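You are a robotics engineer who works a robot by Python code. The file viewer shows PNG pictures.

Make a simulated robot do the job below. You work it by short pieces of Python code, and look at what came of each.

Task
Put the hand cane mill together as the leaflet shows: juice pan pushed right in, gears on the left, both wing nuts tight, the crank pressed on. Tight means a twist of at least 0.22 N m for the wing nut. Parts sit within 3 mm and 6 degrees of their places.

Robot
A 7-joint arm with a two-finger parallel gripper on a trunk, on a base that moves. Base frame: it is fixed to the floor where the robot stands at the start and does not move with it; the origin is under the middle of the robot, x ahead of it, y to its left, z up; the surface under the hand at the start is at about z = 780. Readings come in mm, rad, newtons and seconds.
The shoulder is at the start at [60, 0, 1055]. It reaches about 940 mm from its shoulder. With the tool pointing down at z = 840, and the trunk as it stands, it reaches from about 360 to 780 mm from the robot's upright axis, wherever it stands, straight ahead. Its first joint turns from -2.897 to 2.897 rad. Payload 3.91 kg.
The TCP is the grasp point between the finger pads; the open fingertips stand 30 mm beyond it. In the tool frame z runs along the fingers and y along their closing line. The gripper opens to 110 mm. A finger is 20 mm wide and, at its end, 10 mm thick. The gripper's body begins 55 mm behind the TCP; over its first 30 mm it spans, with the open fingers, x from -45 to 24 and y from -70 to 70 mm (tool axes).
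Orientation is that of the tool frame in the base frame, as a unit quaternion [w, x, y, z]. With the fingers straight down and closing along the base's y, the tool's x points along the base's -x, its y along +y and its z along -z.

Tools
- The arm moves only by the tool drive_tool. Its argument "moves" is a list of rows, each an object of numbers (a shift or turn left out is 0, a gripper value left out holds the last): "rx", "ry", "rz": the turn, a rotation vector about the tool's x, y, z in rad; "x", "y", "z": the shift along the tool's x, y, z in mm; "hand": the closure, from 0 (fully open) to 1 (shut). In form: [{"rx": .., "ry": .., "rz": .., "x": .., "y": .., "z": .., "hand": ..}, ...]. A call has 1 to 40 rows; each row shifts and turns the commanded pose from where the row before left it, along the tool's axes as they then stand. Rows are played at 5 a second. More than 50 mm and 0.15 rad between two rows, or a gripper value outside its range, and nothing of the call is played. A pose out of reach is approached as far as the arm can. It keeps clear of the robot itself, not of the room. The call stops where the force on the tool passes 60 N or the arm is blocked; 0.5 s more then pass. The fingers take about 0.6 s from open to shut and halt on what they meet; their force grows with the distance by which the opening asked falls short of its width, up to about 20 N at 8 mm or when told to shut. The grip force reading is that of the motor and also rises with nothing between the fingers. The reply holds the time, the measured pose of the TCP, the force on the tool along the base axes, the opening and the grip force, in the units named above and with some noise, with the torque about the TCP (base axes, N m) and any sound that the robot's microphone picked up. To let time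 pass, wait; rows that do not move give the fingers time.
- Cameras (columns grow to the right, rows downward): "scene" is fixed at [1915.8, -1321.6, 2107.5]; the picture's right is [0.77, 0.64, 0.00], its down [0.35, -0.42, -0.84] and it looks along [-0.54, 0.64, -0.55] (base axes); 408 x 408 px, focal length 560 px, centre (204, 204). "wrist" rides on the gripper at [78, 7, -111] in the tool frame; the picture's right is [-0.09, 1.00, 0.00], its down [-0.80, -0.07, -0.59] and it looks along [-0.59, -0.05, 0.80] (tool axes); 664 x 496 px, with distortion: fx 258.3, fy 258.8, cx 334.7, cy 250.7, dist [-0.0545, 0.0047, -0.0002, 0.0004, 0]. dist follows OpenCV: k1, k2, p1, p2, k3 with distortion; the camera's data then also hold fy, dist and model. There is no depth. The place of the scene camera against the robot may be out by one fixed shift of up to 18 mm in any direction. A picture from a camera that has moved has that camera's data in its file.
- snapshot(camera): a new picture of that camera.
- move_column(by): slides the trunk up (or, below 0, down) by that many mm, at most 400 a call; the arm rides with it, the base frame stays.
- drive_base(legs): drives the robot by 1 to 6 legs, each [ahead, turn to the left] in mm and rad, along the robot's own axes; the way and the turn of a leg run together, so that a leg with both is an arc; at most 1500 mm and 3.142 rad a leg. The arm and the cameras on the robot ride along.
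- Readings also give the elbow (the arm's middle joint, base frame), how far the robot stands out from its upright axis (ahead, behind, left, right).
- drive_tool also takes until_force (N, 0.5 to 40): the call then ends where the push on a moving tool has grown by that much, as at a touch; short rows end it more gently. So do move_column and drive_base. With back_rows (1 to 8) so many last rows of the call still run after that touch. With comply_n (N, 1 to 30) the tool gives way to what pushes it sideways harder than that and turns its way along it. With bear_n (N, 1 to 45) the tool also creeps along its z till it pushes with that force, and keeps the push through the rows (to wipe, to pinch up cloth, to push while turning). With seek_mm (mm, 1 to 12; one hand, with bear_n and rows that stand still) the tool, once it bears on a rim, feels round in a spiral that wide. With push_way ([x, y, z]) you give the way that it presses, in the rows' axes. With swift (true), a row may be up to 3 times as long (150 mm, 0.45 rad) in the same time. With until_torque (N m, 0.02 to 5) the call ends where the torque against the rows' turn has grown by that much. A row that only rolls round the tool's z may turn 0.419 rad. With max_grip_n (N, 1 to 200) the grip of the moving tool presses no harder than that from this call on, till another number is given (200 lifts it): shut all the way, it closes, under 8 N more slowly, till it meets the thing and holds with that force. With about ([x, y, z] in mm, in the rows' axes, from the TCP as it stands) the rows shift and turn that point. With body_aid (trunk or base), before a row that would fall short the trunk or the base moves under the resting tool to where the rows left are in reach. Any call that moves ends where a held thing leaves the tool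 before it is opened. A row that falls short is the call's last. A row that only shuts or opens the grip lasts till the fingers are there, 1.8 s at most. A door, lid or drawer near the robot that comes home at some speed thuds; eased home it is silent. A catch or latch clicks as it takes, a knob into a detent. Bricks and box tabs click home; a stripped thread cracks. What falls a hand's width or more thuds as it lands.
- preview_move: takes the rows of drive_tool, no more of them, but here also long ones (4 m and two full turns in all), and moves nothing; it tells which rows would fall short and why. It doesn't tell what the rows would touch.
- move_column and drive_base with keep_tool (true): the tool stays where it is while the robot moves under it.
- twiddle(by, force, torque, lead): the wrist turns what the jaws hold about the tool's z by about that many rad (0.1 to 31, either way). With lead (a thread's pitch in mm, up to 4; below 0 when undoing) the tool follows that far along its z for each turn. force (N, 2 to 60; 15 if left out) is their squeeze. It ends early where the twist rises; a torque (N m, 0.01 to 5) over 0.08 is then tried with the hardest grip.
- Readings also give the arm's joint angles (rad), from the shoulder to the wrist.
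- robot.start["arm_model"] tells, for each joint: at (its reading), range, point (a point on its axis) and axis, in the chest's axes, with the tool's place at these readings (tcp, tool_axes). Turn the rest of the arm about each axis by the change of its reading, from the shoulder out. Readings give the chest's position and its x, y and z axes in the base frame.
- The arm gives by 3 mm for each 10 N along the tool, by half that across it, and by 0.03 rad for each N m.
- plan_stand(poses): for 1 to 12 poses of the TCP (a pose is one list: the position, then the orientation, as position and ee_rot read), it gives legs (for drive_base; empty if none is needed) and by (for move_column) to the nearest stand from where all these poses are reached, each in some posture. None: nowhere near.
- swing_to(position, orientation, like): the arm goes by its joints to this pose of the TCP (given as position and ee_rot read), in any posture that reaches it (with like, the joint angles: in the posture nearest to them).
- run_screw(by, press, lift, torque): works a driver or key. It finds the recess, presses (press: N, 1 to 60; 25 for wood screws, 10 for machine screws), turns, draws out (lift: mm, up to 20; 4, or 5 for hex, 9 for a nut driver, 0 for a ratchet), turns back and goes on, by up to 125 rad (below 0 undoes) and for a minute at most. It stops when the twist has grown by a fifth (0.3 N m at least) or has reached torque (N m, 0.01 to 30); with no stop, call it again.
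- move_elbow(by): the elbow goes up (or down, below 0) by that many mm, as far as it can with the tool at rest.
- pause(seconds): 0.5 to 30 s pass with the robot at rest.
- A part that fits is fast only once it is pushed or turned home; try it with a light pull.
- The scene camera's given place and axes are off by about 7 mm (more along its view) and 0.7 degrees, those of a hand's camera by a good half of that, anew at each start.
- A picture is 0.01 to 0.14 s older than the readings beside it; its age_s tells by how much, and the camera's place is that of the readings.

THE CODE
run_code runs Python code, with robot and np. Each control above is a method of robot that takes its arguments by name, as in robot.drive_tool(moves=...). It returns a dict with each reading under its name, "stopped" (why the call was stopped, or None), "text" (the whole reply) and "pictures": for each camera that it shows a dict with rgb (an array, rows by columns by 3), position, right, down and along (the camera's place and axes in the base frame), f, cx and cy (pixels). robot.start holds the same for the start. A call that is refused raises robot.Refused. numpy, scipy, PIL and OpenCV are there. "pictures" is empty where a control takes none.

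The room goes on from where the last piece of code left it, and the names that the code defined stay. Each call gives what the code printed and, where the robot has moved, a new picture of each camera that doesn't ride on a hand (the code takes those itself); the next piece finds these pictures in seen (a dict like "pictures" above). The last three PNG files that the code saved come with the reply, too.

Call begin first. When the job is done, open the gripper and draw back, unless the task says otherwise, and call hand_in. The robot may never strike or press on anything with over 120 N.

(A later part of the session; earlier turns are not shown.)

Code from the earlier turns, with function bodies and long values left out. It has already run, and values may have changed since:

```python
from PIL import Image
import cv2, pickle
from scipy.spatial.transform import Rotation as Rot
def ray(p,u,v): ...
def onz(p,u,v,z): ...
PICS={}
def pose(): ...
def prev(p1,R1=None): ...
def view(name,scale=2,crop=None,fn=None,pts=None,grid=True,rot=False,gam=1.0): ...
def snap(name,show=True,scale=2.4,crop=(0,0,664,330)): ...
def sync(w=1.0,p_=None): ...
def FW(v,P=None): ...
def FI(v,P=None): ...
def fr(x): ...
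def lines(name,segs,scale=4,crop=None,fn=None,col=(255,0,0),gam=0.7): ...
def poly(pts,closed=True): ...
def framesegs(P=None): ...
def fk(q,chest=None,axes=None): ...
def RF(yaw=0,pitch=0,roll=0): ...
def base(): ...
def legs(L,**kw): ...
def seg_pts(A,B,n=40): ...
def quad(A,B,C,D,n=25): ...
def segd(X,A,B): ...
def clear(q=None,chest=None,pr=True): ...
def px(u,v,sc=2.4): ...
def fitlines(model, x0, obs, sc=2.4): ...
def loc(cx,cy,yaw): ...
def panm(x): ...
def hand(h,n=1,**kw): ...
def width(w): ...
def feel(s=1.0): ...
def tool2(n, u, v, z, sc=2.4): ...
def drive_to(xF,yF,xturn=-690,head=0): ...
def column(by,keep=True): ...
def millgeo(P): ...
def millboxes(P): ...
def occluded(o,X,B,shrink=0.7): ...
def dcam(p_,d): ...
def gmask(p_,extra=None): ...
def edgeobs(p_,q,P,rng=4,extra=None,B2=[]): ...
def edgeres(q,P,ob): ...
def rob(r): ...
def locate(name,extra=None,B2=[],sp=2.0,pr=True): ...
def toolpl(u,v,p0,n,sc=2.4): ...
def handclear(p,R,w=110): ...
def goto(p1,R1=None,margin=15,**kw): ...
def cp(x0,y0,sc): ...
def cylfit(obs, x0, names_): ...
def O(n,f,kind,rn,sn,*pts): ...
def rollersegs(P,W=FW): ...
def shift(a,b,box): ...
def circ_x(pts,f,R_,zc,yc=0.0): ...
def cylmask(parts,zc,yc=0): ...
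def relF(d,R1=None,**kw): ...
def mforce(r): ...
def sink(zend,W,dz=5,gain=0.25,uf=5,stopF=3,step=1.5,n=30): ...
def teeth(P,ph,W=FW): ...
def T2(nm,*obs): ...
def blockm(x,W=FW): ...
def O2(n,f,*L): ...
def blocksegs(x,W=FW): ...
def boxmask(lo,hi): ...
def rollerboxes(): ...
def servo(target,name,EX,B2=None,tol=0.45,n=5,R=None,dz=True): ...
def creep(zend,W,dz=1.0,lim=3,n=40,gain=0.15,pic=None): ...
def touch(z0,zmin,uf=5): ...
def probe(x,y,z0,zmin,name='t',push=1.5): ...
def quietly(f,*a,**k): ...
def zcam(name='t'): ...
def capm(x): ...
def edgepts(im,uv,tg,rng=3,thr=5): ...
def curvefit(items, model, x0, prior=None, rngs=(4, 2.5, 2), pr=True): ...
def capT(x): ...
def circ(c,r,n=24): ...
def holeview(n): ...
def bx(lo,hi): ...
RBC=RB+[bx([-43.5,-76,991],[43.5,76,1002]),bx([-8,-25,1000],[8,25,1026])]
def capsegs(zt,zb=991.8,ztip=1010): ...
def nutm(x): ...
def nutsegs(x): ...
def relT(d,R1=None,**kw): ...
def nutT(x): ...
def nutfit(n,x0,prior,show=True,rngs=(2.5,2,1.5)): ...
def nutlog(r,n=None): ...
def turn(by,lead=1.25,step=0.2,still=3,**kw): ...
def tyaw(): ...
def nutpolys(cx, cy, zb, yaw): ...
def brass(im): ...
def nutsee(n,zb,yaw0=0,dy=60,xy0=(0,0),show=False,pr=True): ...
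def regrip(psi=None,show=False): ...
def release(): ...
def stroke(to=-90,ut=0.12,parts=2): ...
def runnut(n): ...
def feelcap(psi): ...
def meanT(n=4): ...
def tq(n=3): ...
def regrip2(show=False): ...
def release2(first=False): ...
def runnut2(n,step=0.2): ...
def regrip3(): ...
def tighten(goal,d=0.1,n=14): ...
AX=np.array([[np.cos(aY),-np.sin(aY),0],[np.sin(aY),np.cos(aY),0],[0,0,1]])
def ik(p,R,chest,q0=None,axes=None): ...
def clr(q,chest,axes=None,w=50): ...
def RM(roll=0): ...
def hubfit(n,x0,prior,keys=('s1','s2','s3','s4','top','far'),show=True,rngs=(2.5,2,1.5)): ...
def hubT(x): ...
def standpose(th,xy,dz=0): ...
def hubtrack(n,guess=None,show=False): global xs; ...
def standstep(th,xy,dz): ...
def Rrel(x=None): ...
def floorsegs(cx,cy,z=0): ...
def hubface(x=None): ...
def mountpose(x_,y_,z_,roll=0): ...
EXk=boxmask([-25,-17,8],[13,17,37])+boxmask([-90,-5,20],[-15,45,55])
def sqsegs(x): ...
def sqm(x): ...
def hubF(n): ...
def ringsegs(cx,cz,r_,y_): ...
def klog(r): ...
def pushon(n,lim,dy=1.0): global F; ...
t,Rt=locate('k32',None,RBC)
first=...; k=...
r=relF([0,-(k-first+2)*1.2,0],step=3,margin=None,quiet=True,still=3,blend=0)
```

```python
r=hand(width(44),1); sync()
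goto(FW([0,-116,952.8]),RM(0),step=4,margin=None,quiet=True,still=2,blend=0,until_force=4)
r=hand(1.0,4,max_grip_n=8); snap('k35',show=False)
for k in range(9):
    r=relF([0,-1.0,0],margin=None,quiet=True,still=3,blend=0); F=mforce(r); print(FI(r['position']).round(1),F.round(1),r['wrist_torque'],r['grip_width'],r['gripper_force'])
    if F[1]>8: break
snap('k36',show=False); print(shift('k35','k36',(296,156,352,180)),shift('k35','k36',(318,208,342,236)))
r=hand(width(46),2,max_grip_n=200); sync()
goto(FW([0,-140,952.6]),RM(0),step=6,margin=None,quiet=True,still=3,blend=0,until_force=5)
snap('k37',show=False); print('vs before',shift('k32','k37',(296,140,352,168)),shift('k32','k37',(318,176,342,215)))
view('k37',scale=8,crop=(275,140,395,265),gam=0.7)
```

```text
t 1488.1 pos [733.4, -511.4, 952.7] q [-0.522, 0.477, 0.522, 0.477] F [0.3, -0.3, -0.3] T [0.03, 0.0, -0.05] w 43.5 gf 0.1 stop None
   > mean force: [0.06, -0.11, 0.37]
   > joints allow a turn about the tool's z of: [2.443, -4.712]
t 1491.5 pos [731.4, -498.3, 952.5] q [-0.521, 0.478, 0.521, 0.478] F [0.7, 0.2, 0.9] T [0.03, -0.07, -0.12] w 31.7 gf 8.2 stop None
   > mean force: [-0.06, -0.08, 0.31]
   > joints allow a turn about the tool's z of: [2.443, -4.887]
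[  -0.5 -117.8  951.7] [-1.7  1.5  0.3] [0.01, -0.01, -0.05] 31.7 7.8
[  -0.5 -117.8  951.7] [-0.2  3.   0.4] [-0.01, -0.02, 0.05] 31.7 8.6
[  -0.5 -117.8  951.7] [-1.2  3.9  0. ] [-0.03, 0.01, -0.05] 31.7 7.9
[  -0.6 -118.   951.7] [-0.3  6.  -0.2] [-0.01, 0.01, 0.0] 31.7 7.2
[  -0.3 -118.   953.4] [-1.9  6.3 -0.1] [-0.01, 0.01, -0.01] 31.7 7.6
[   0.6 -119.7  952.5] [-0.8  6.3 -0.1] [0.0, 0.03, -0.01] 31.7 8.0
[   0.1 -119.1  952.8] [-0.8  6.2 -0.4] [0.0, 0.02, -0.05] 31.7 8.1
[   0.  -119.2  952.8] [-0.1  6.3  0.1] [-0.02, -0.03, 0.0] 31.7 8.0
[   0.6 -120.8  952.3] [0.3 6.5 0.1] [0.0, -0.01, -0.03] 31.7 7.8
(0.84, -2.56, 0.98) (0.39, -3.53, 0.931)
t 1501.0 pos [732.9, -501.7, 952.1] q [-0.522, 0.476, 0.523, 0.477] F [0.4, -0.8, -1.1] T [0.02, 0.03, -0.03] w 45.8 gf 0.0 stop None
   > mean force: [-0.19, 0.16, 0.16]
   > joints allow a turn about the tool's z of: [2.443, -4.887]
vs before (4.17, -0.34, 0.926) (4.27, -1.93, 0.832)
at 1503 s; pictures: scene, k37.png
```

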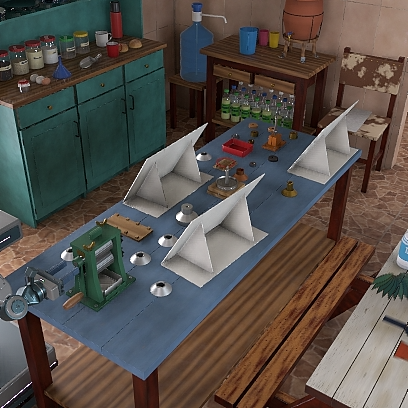

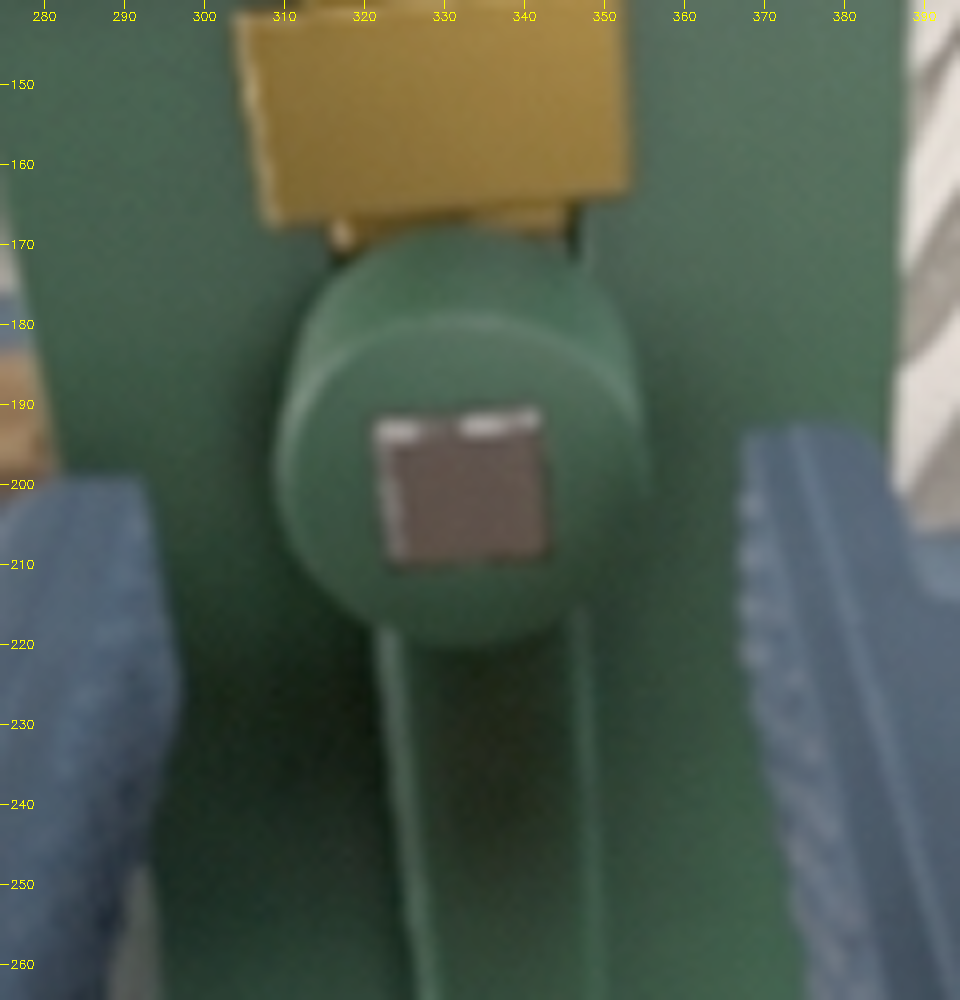

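```python
goto(FW([-20,-215,1000]),RM(0),step=15,margin=None,quiet=True,hand=0.0,still=2); clear()
Rv=RM(0)@Rot.from_euler('y',-28,degrees=True).as_matrix()
goto(FW([-40,-200,1010]),Rv,step=15,rstep=0.08,quiet=True,still=3); clear()
snap('z1',show=False); view('z1',scale=2.4,crop=(0,0,664,330),gam=0.8)
goto(FW([-130,-170,1090]),RF(90,55),step=20,rstep=0.08,quiet=True); clear()
prev(FW([-150,-90,1020]),RF(40,45))
```

```text
!! pose error [-2.756 -6.257  0.1  ]
clear {} elbow F [-276. -406. 1246.] q [0.73 0.95 0.45 1.63 1.   1.56 0.7 ]
clear {'mill': ('body', 177)} elbow F [-307. -339. 1328.] q [0.61 0.67 0.35 1.74 0.83 1.31 0.82]
t 1513.8 pos [624.9, -566.2, 1075.8] q [-0.409, 0.798, -0.383, -0.22] F [0.8, -1.1, 0.7] T [0.02, -0.01, -0.01] w 110.1 gf 0.1 stop None
   > out of reach, approached as far as the arm can: row 33 (row 33: joint 6, 7 at its end (1 is at the shoulder); short by 3.0 mm and 0.052 rad)
   > joints allow a turn about the tool's z of: [0.0, -6.109]
Traceback (most recent call last):
  File "code189", line 5, in <module>
    goto(FW([-130,-170,1090]),RF(90,55),step=20,rstep=0.08,quiet=True); clear()
    ~~~~^^^^^^^^^^^^^^^^^^^^^^^^^^^^^^^^^^^^^^^^^^^^^^^^^^^^^^^^^^^^^^
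  File "code51", line 17, in goto
    return _goto(p1,R1,**kw)
  File "code18", line 24, in goto
    if bad and not ok: raise Halt('move ended early')
                       ^^^^^^^^^^^^^^^^^^^^^^^^^^^^^^
Halt: move ended early
at 1514 s; pictures: scene, z1.png
```

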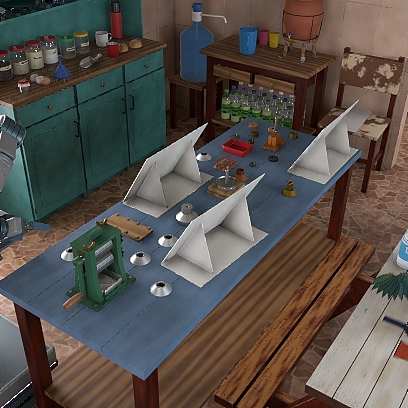

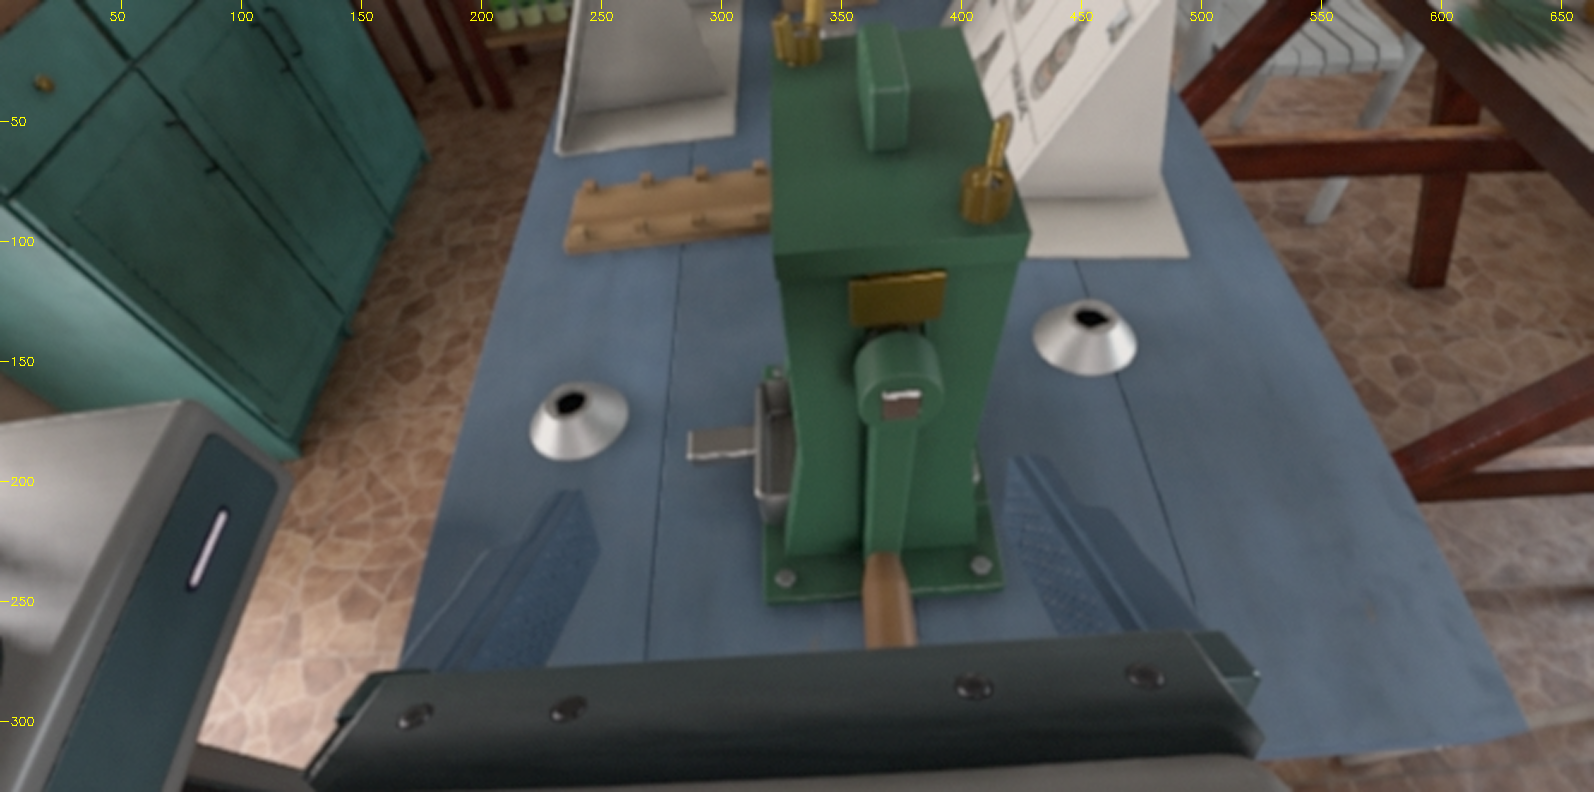

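```python
sync(); clear()
relF([0,0,50],step=20,quiet=True,ok=True)
turn(-2.6,lead=0,step=0.3,still=2); sync(); clear(); print((AX.T@pose()[1]).round(2))
goto(FW([-130,-110,1130]),RF(-100,0),step=20,rstep=0.08,quiet=True); clear()
goto(FW([-130,-80,1130]),RF(0,0),step=20,rstep=0.12,quiet=True); clear()
prev(FW([-135,-40,1040]),RF(10,35))
```

```text
clear {'mill': ('body', 188)} elbow F [-290.  -61. 1315.] q [-0.66  0.79 -1.39  2.    1.32  2.01  3.01]
t 1514.2 pos [624.6, -566.8, 1077.7] q [-0.409, 0.797, -0.385, -0.221] F [0.4, 1.0, 0.3] T [-0.02, 0.0, -0.01] w 110.1 gf 0.1 stop None
   > out of reach, approached as far as the arm can: row 1 (row 1: joint 6, 7 at its end (1 is at the shoulder); short by 12.0 mm and 0.0 rad)
   > joints allow a turn about the tool's z of: [0.0, -6.109]
clear {'mill': ('body', 189)} elbow F [-352. -163. 1387.] q [-0.36  0.42 -0.85  2.    1.11  1.62  0.56]
[[-0.07  1.    0.03]
 [ 0.57  0.01  0.82]
 [ 0.82  0.08 -0.57]]
clear {'mill': ('body', 188)} elbow F [-469. -146. 1425.] q [-1.12  0.14 -0.98  1.86  0.12  1.21  1.84]
clear {'mill': ('body', 190)} elbow F [-464. -148. 1423.] q [-0.97  0.14 -0.75  1.83  0.09  1.22  0.19]
every row is in reach
at 1523 s; pictures: scene
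```

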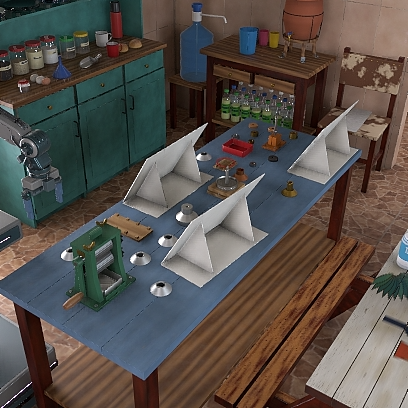

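```python
goto(FW([-135,-20,1050]),RF(0,32),step=20,rstep=0.08,quiet=True,still=3); clear()
snap('z2',show=False); t,_=locate('z2',None,RBC)
im=PICS['z2']['rgb']; view('z2',scale=4,crop=(190,0,490,280),gam=0.8,rot=True)
# pan tab and shaft positions now and before the cap went on
def tab(n,u,v): return FI(onz(PICS[n],u,v,820)).round(1)
S=[(FW([0,-97.5,936]),FW([0,-97.5,968])),(FW([-10,-78.3,810]),FW([-10,-78.3,940])),(FW([-10,-86.3,810]),FW([-10,-86.3,940]))]
lines('z2L',S,scale=4,crop=(190,0,490,280),gam=0.8,fn='z2_o.png')
print([k for k in PICS if k.startswith('l')][:20])
```

```text
clear {'mill': ('body', 145)} elbow F [-491. -161. 1429.] q [-1.2   0.05 -0.65  2.26 -0.64  0.43  1.09]
z2 n 158 med|r| 0.11 d [-0.44  0.58  0.58] [ 0.02 -0.02  0.03] sd [0.54 0.62 1.03] TCP(mill) [-134.88  -18.52 1050.18] read [-135.06  -20.08 1050.8 ]
[]
at 1525 s; pictures: scene, z2.png, z2_o.png
```

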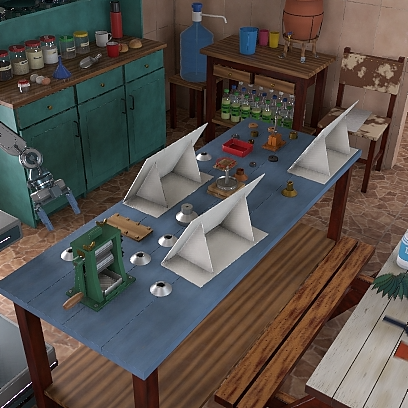

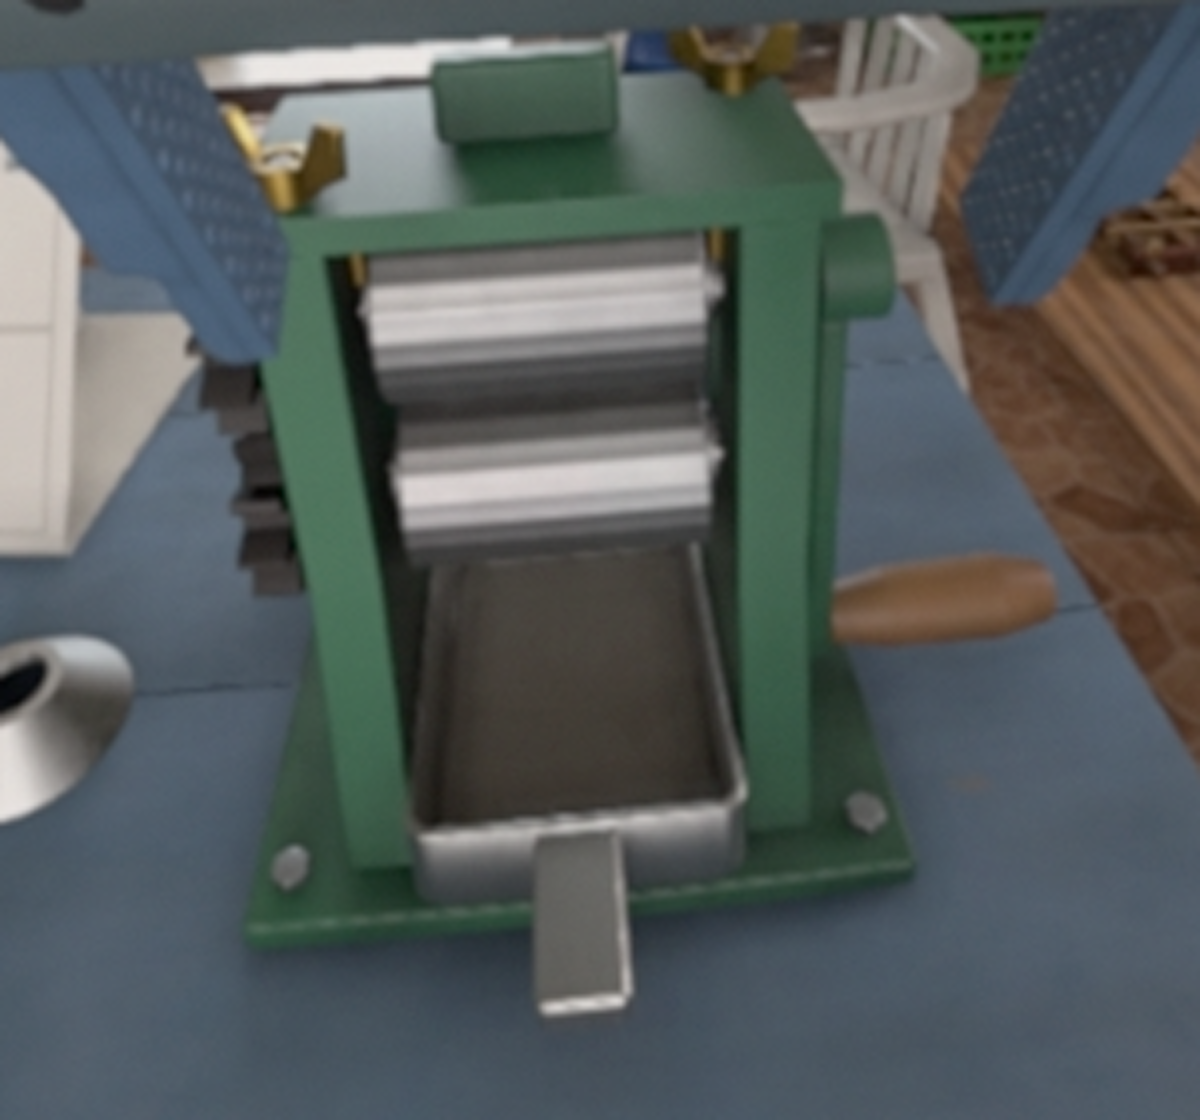

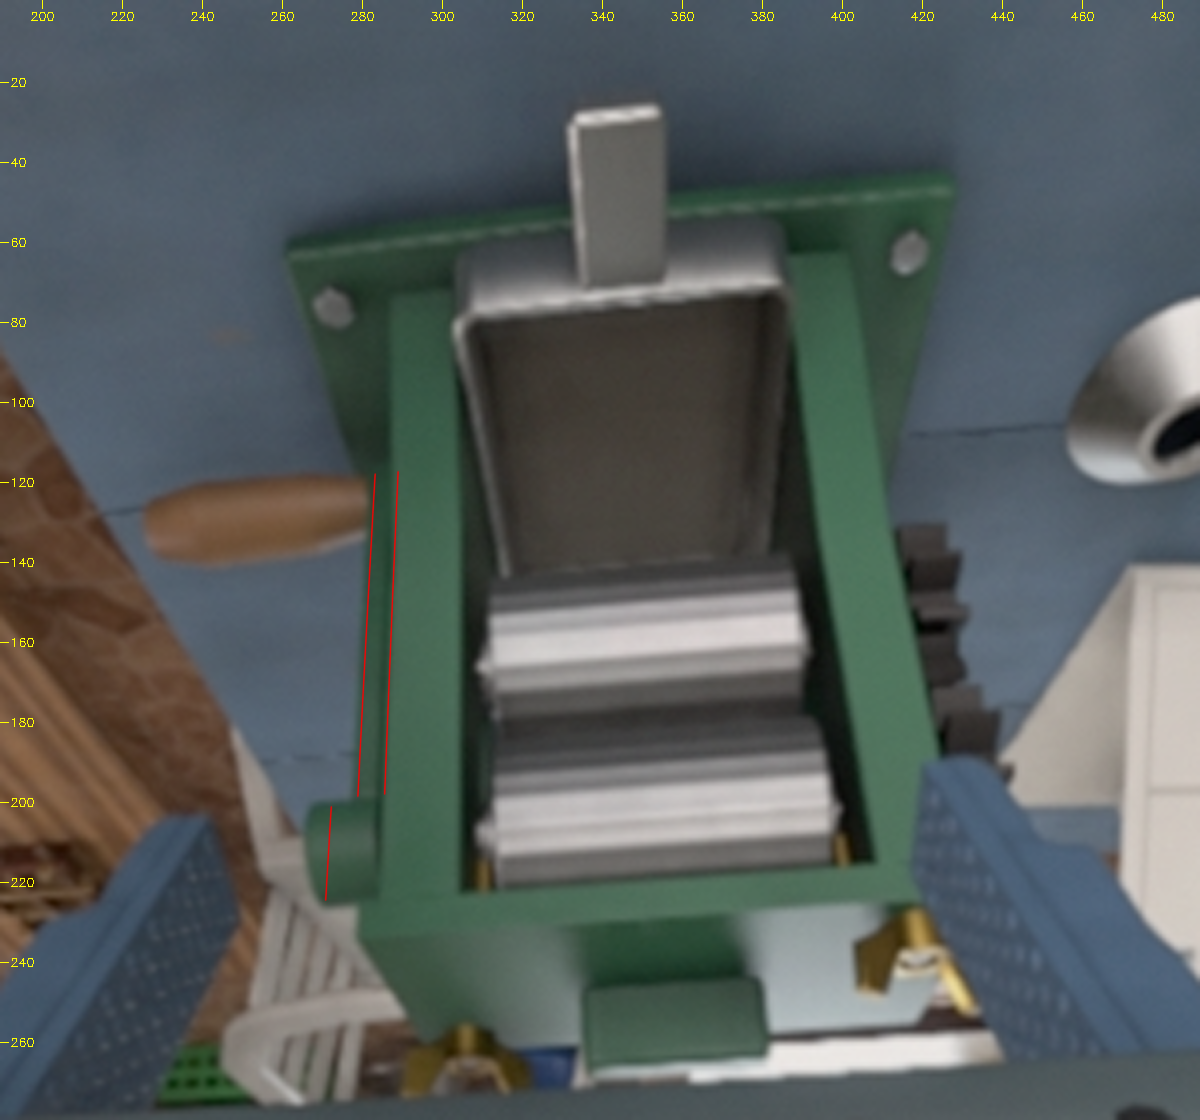

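```python
cz=cp(190,0,4)
for nm,z,pts in[('upper',952.4,[(494,830),(833,805)]),('lower',892,[(490,650),(803,628)])]:
    ys=[]
    for uv in pts:
        o,d=ray(PICS['z2L'],*cz(*uv)); o_,d_=FI(o),FI(o+d)-FI(o)
        a=d_[0]**2+d_[2]**2; b=o_[0]*d_[0]+(o_[2]-z)*d_[2]; c=o_[0]**2+(o_[2]-z)**2-30**2; t=(-b-np.sqrt(b*b-a*c))/a; ys.append((o_+t*d_)[1])
    print(nm,np.round(ys,1),'centre',round(np.mean(ys),1))
print('tab tip now',FI(onz(PICS['z2L'],*cz(617,112),820)).round(1),'before nuts and crank',FI(onz(PICS['h7L'],*px(797,24),820)).round(1))
goto(FW([-200,-130,1170]),RF(0,0),step=25,rstep=0.1,quiet=True,still=2); r=feel(1.0); clear()
a=robot.start['pictures']['scene']['rgb']; b=robot.snapshot(camera='scene')['pictures']['scene']['rgb']
Image.fromarray(np.hstack([cv2.resize(np.ascontiguousarray(i[90:350,0:380]),None,fx=2.4,fy=2.4,interpolation=cv2.INTER_CUBIC) for i in(a,b)])).save('cmp.png')
```

```text
upper [-43.5  45.6] centre 1.0
lower [-44.2  45.2] centre 0.5
tab tip now [-116.3    1.   820. ] before nuts and crank [-115.9    0.6  820. ]
pos [533.0, -529.5, 1169.5] F(mill) [-201.  -131.  1169.5] ['mean force: [0.08, -0.07, -0.09]'] T [0.02, 0.02, 0.01] w 110.1 gf 0.1
clear {} elbow F [-524. -259. 1428.] q [-1.2  -0.21 -0.85  1.97 -0.16  1.31  0.4 ]
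at 1528 s; pictures: scene, cmp.png
```

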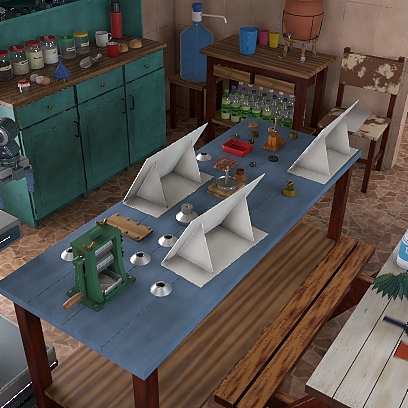

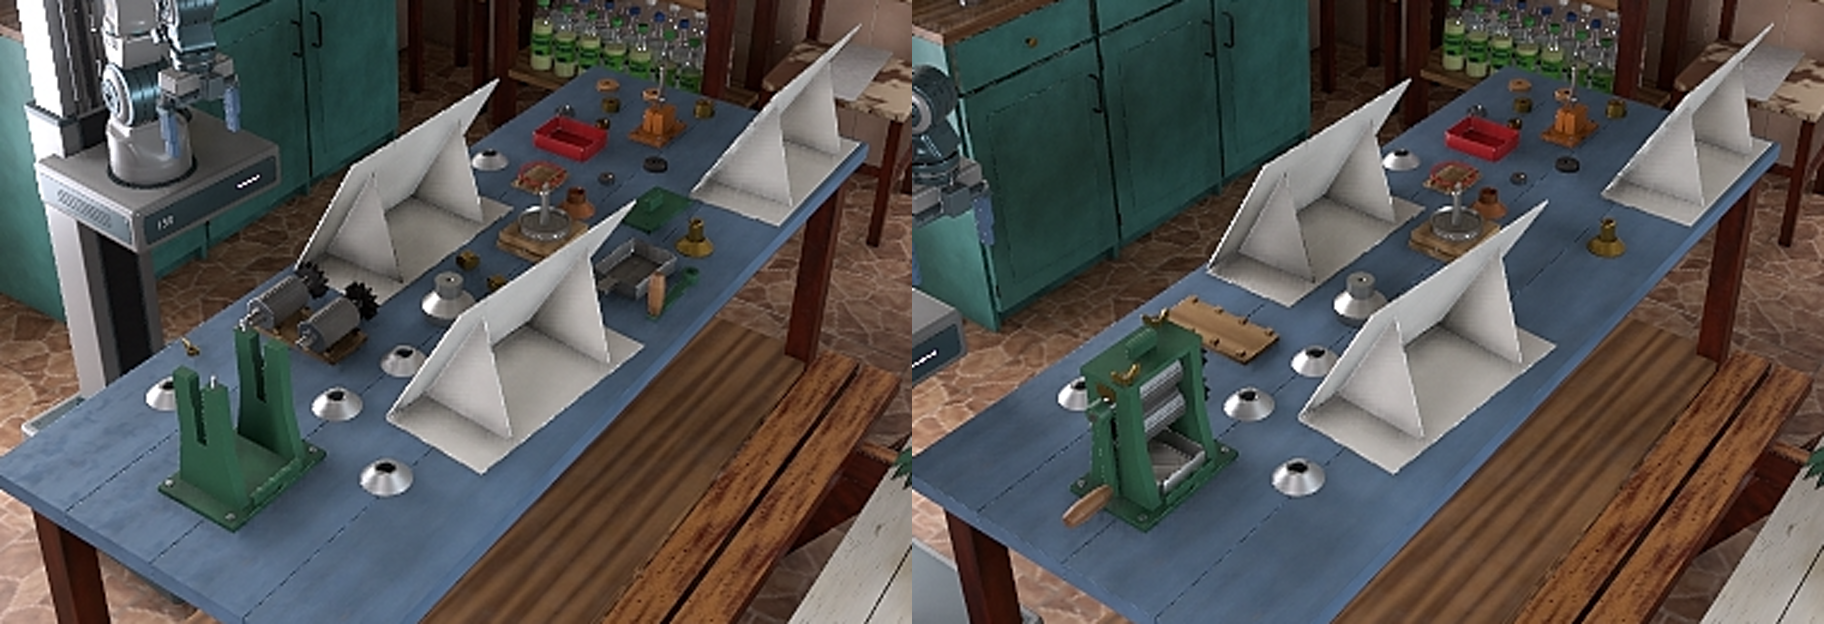

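Request:
hand_in()

```text
Handed in.
```

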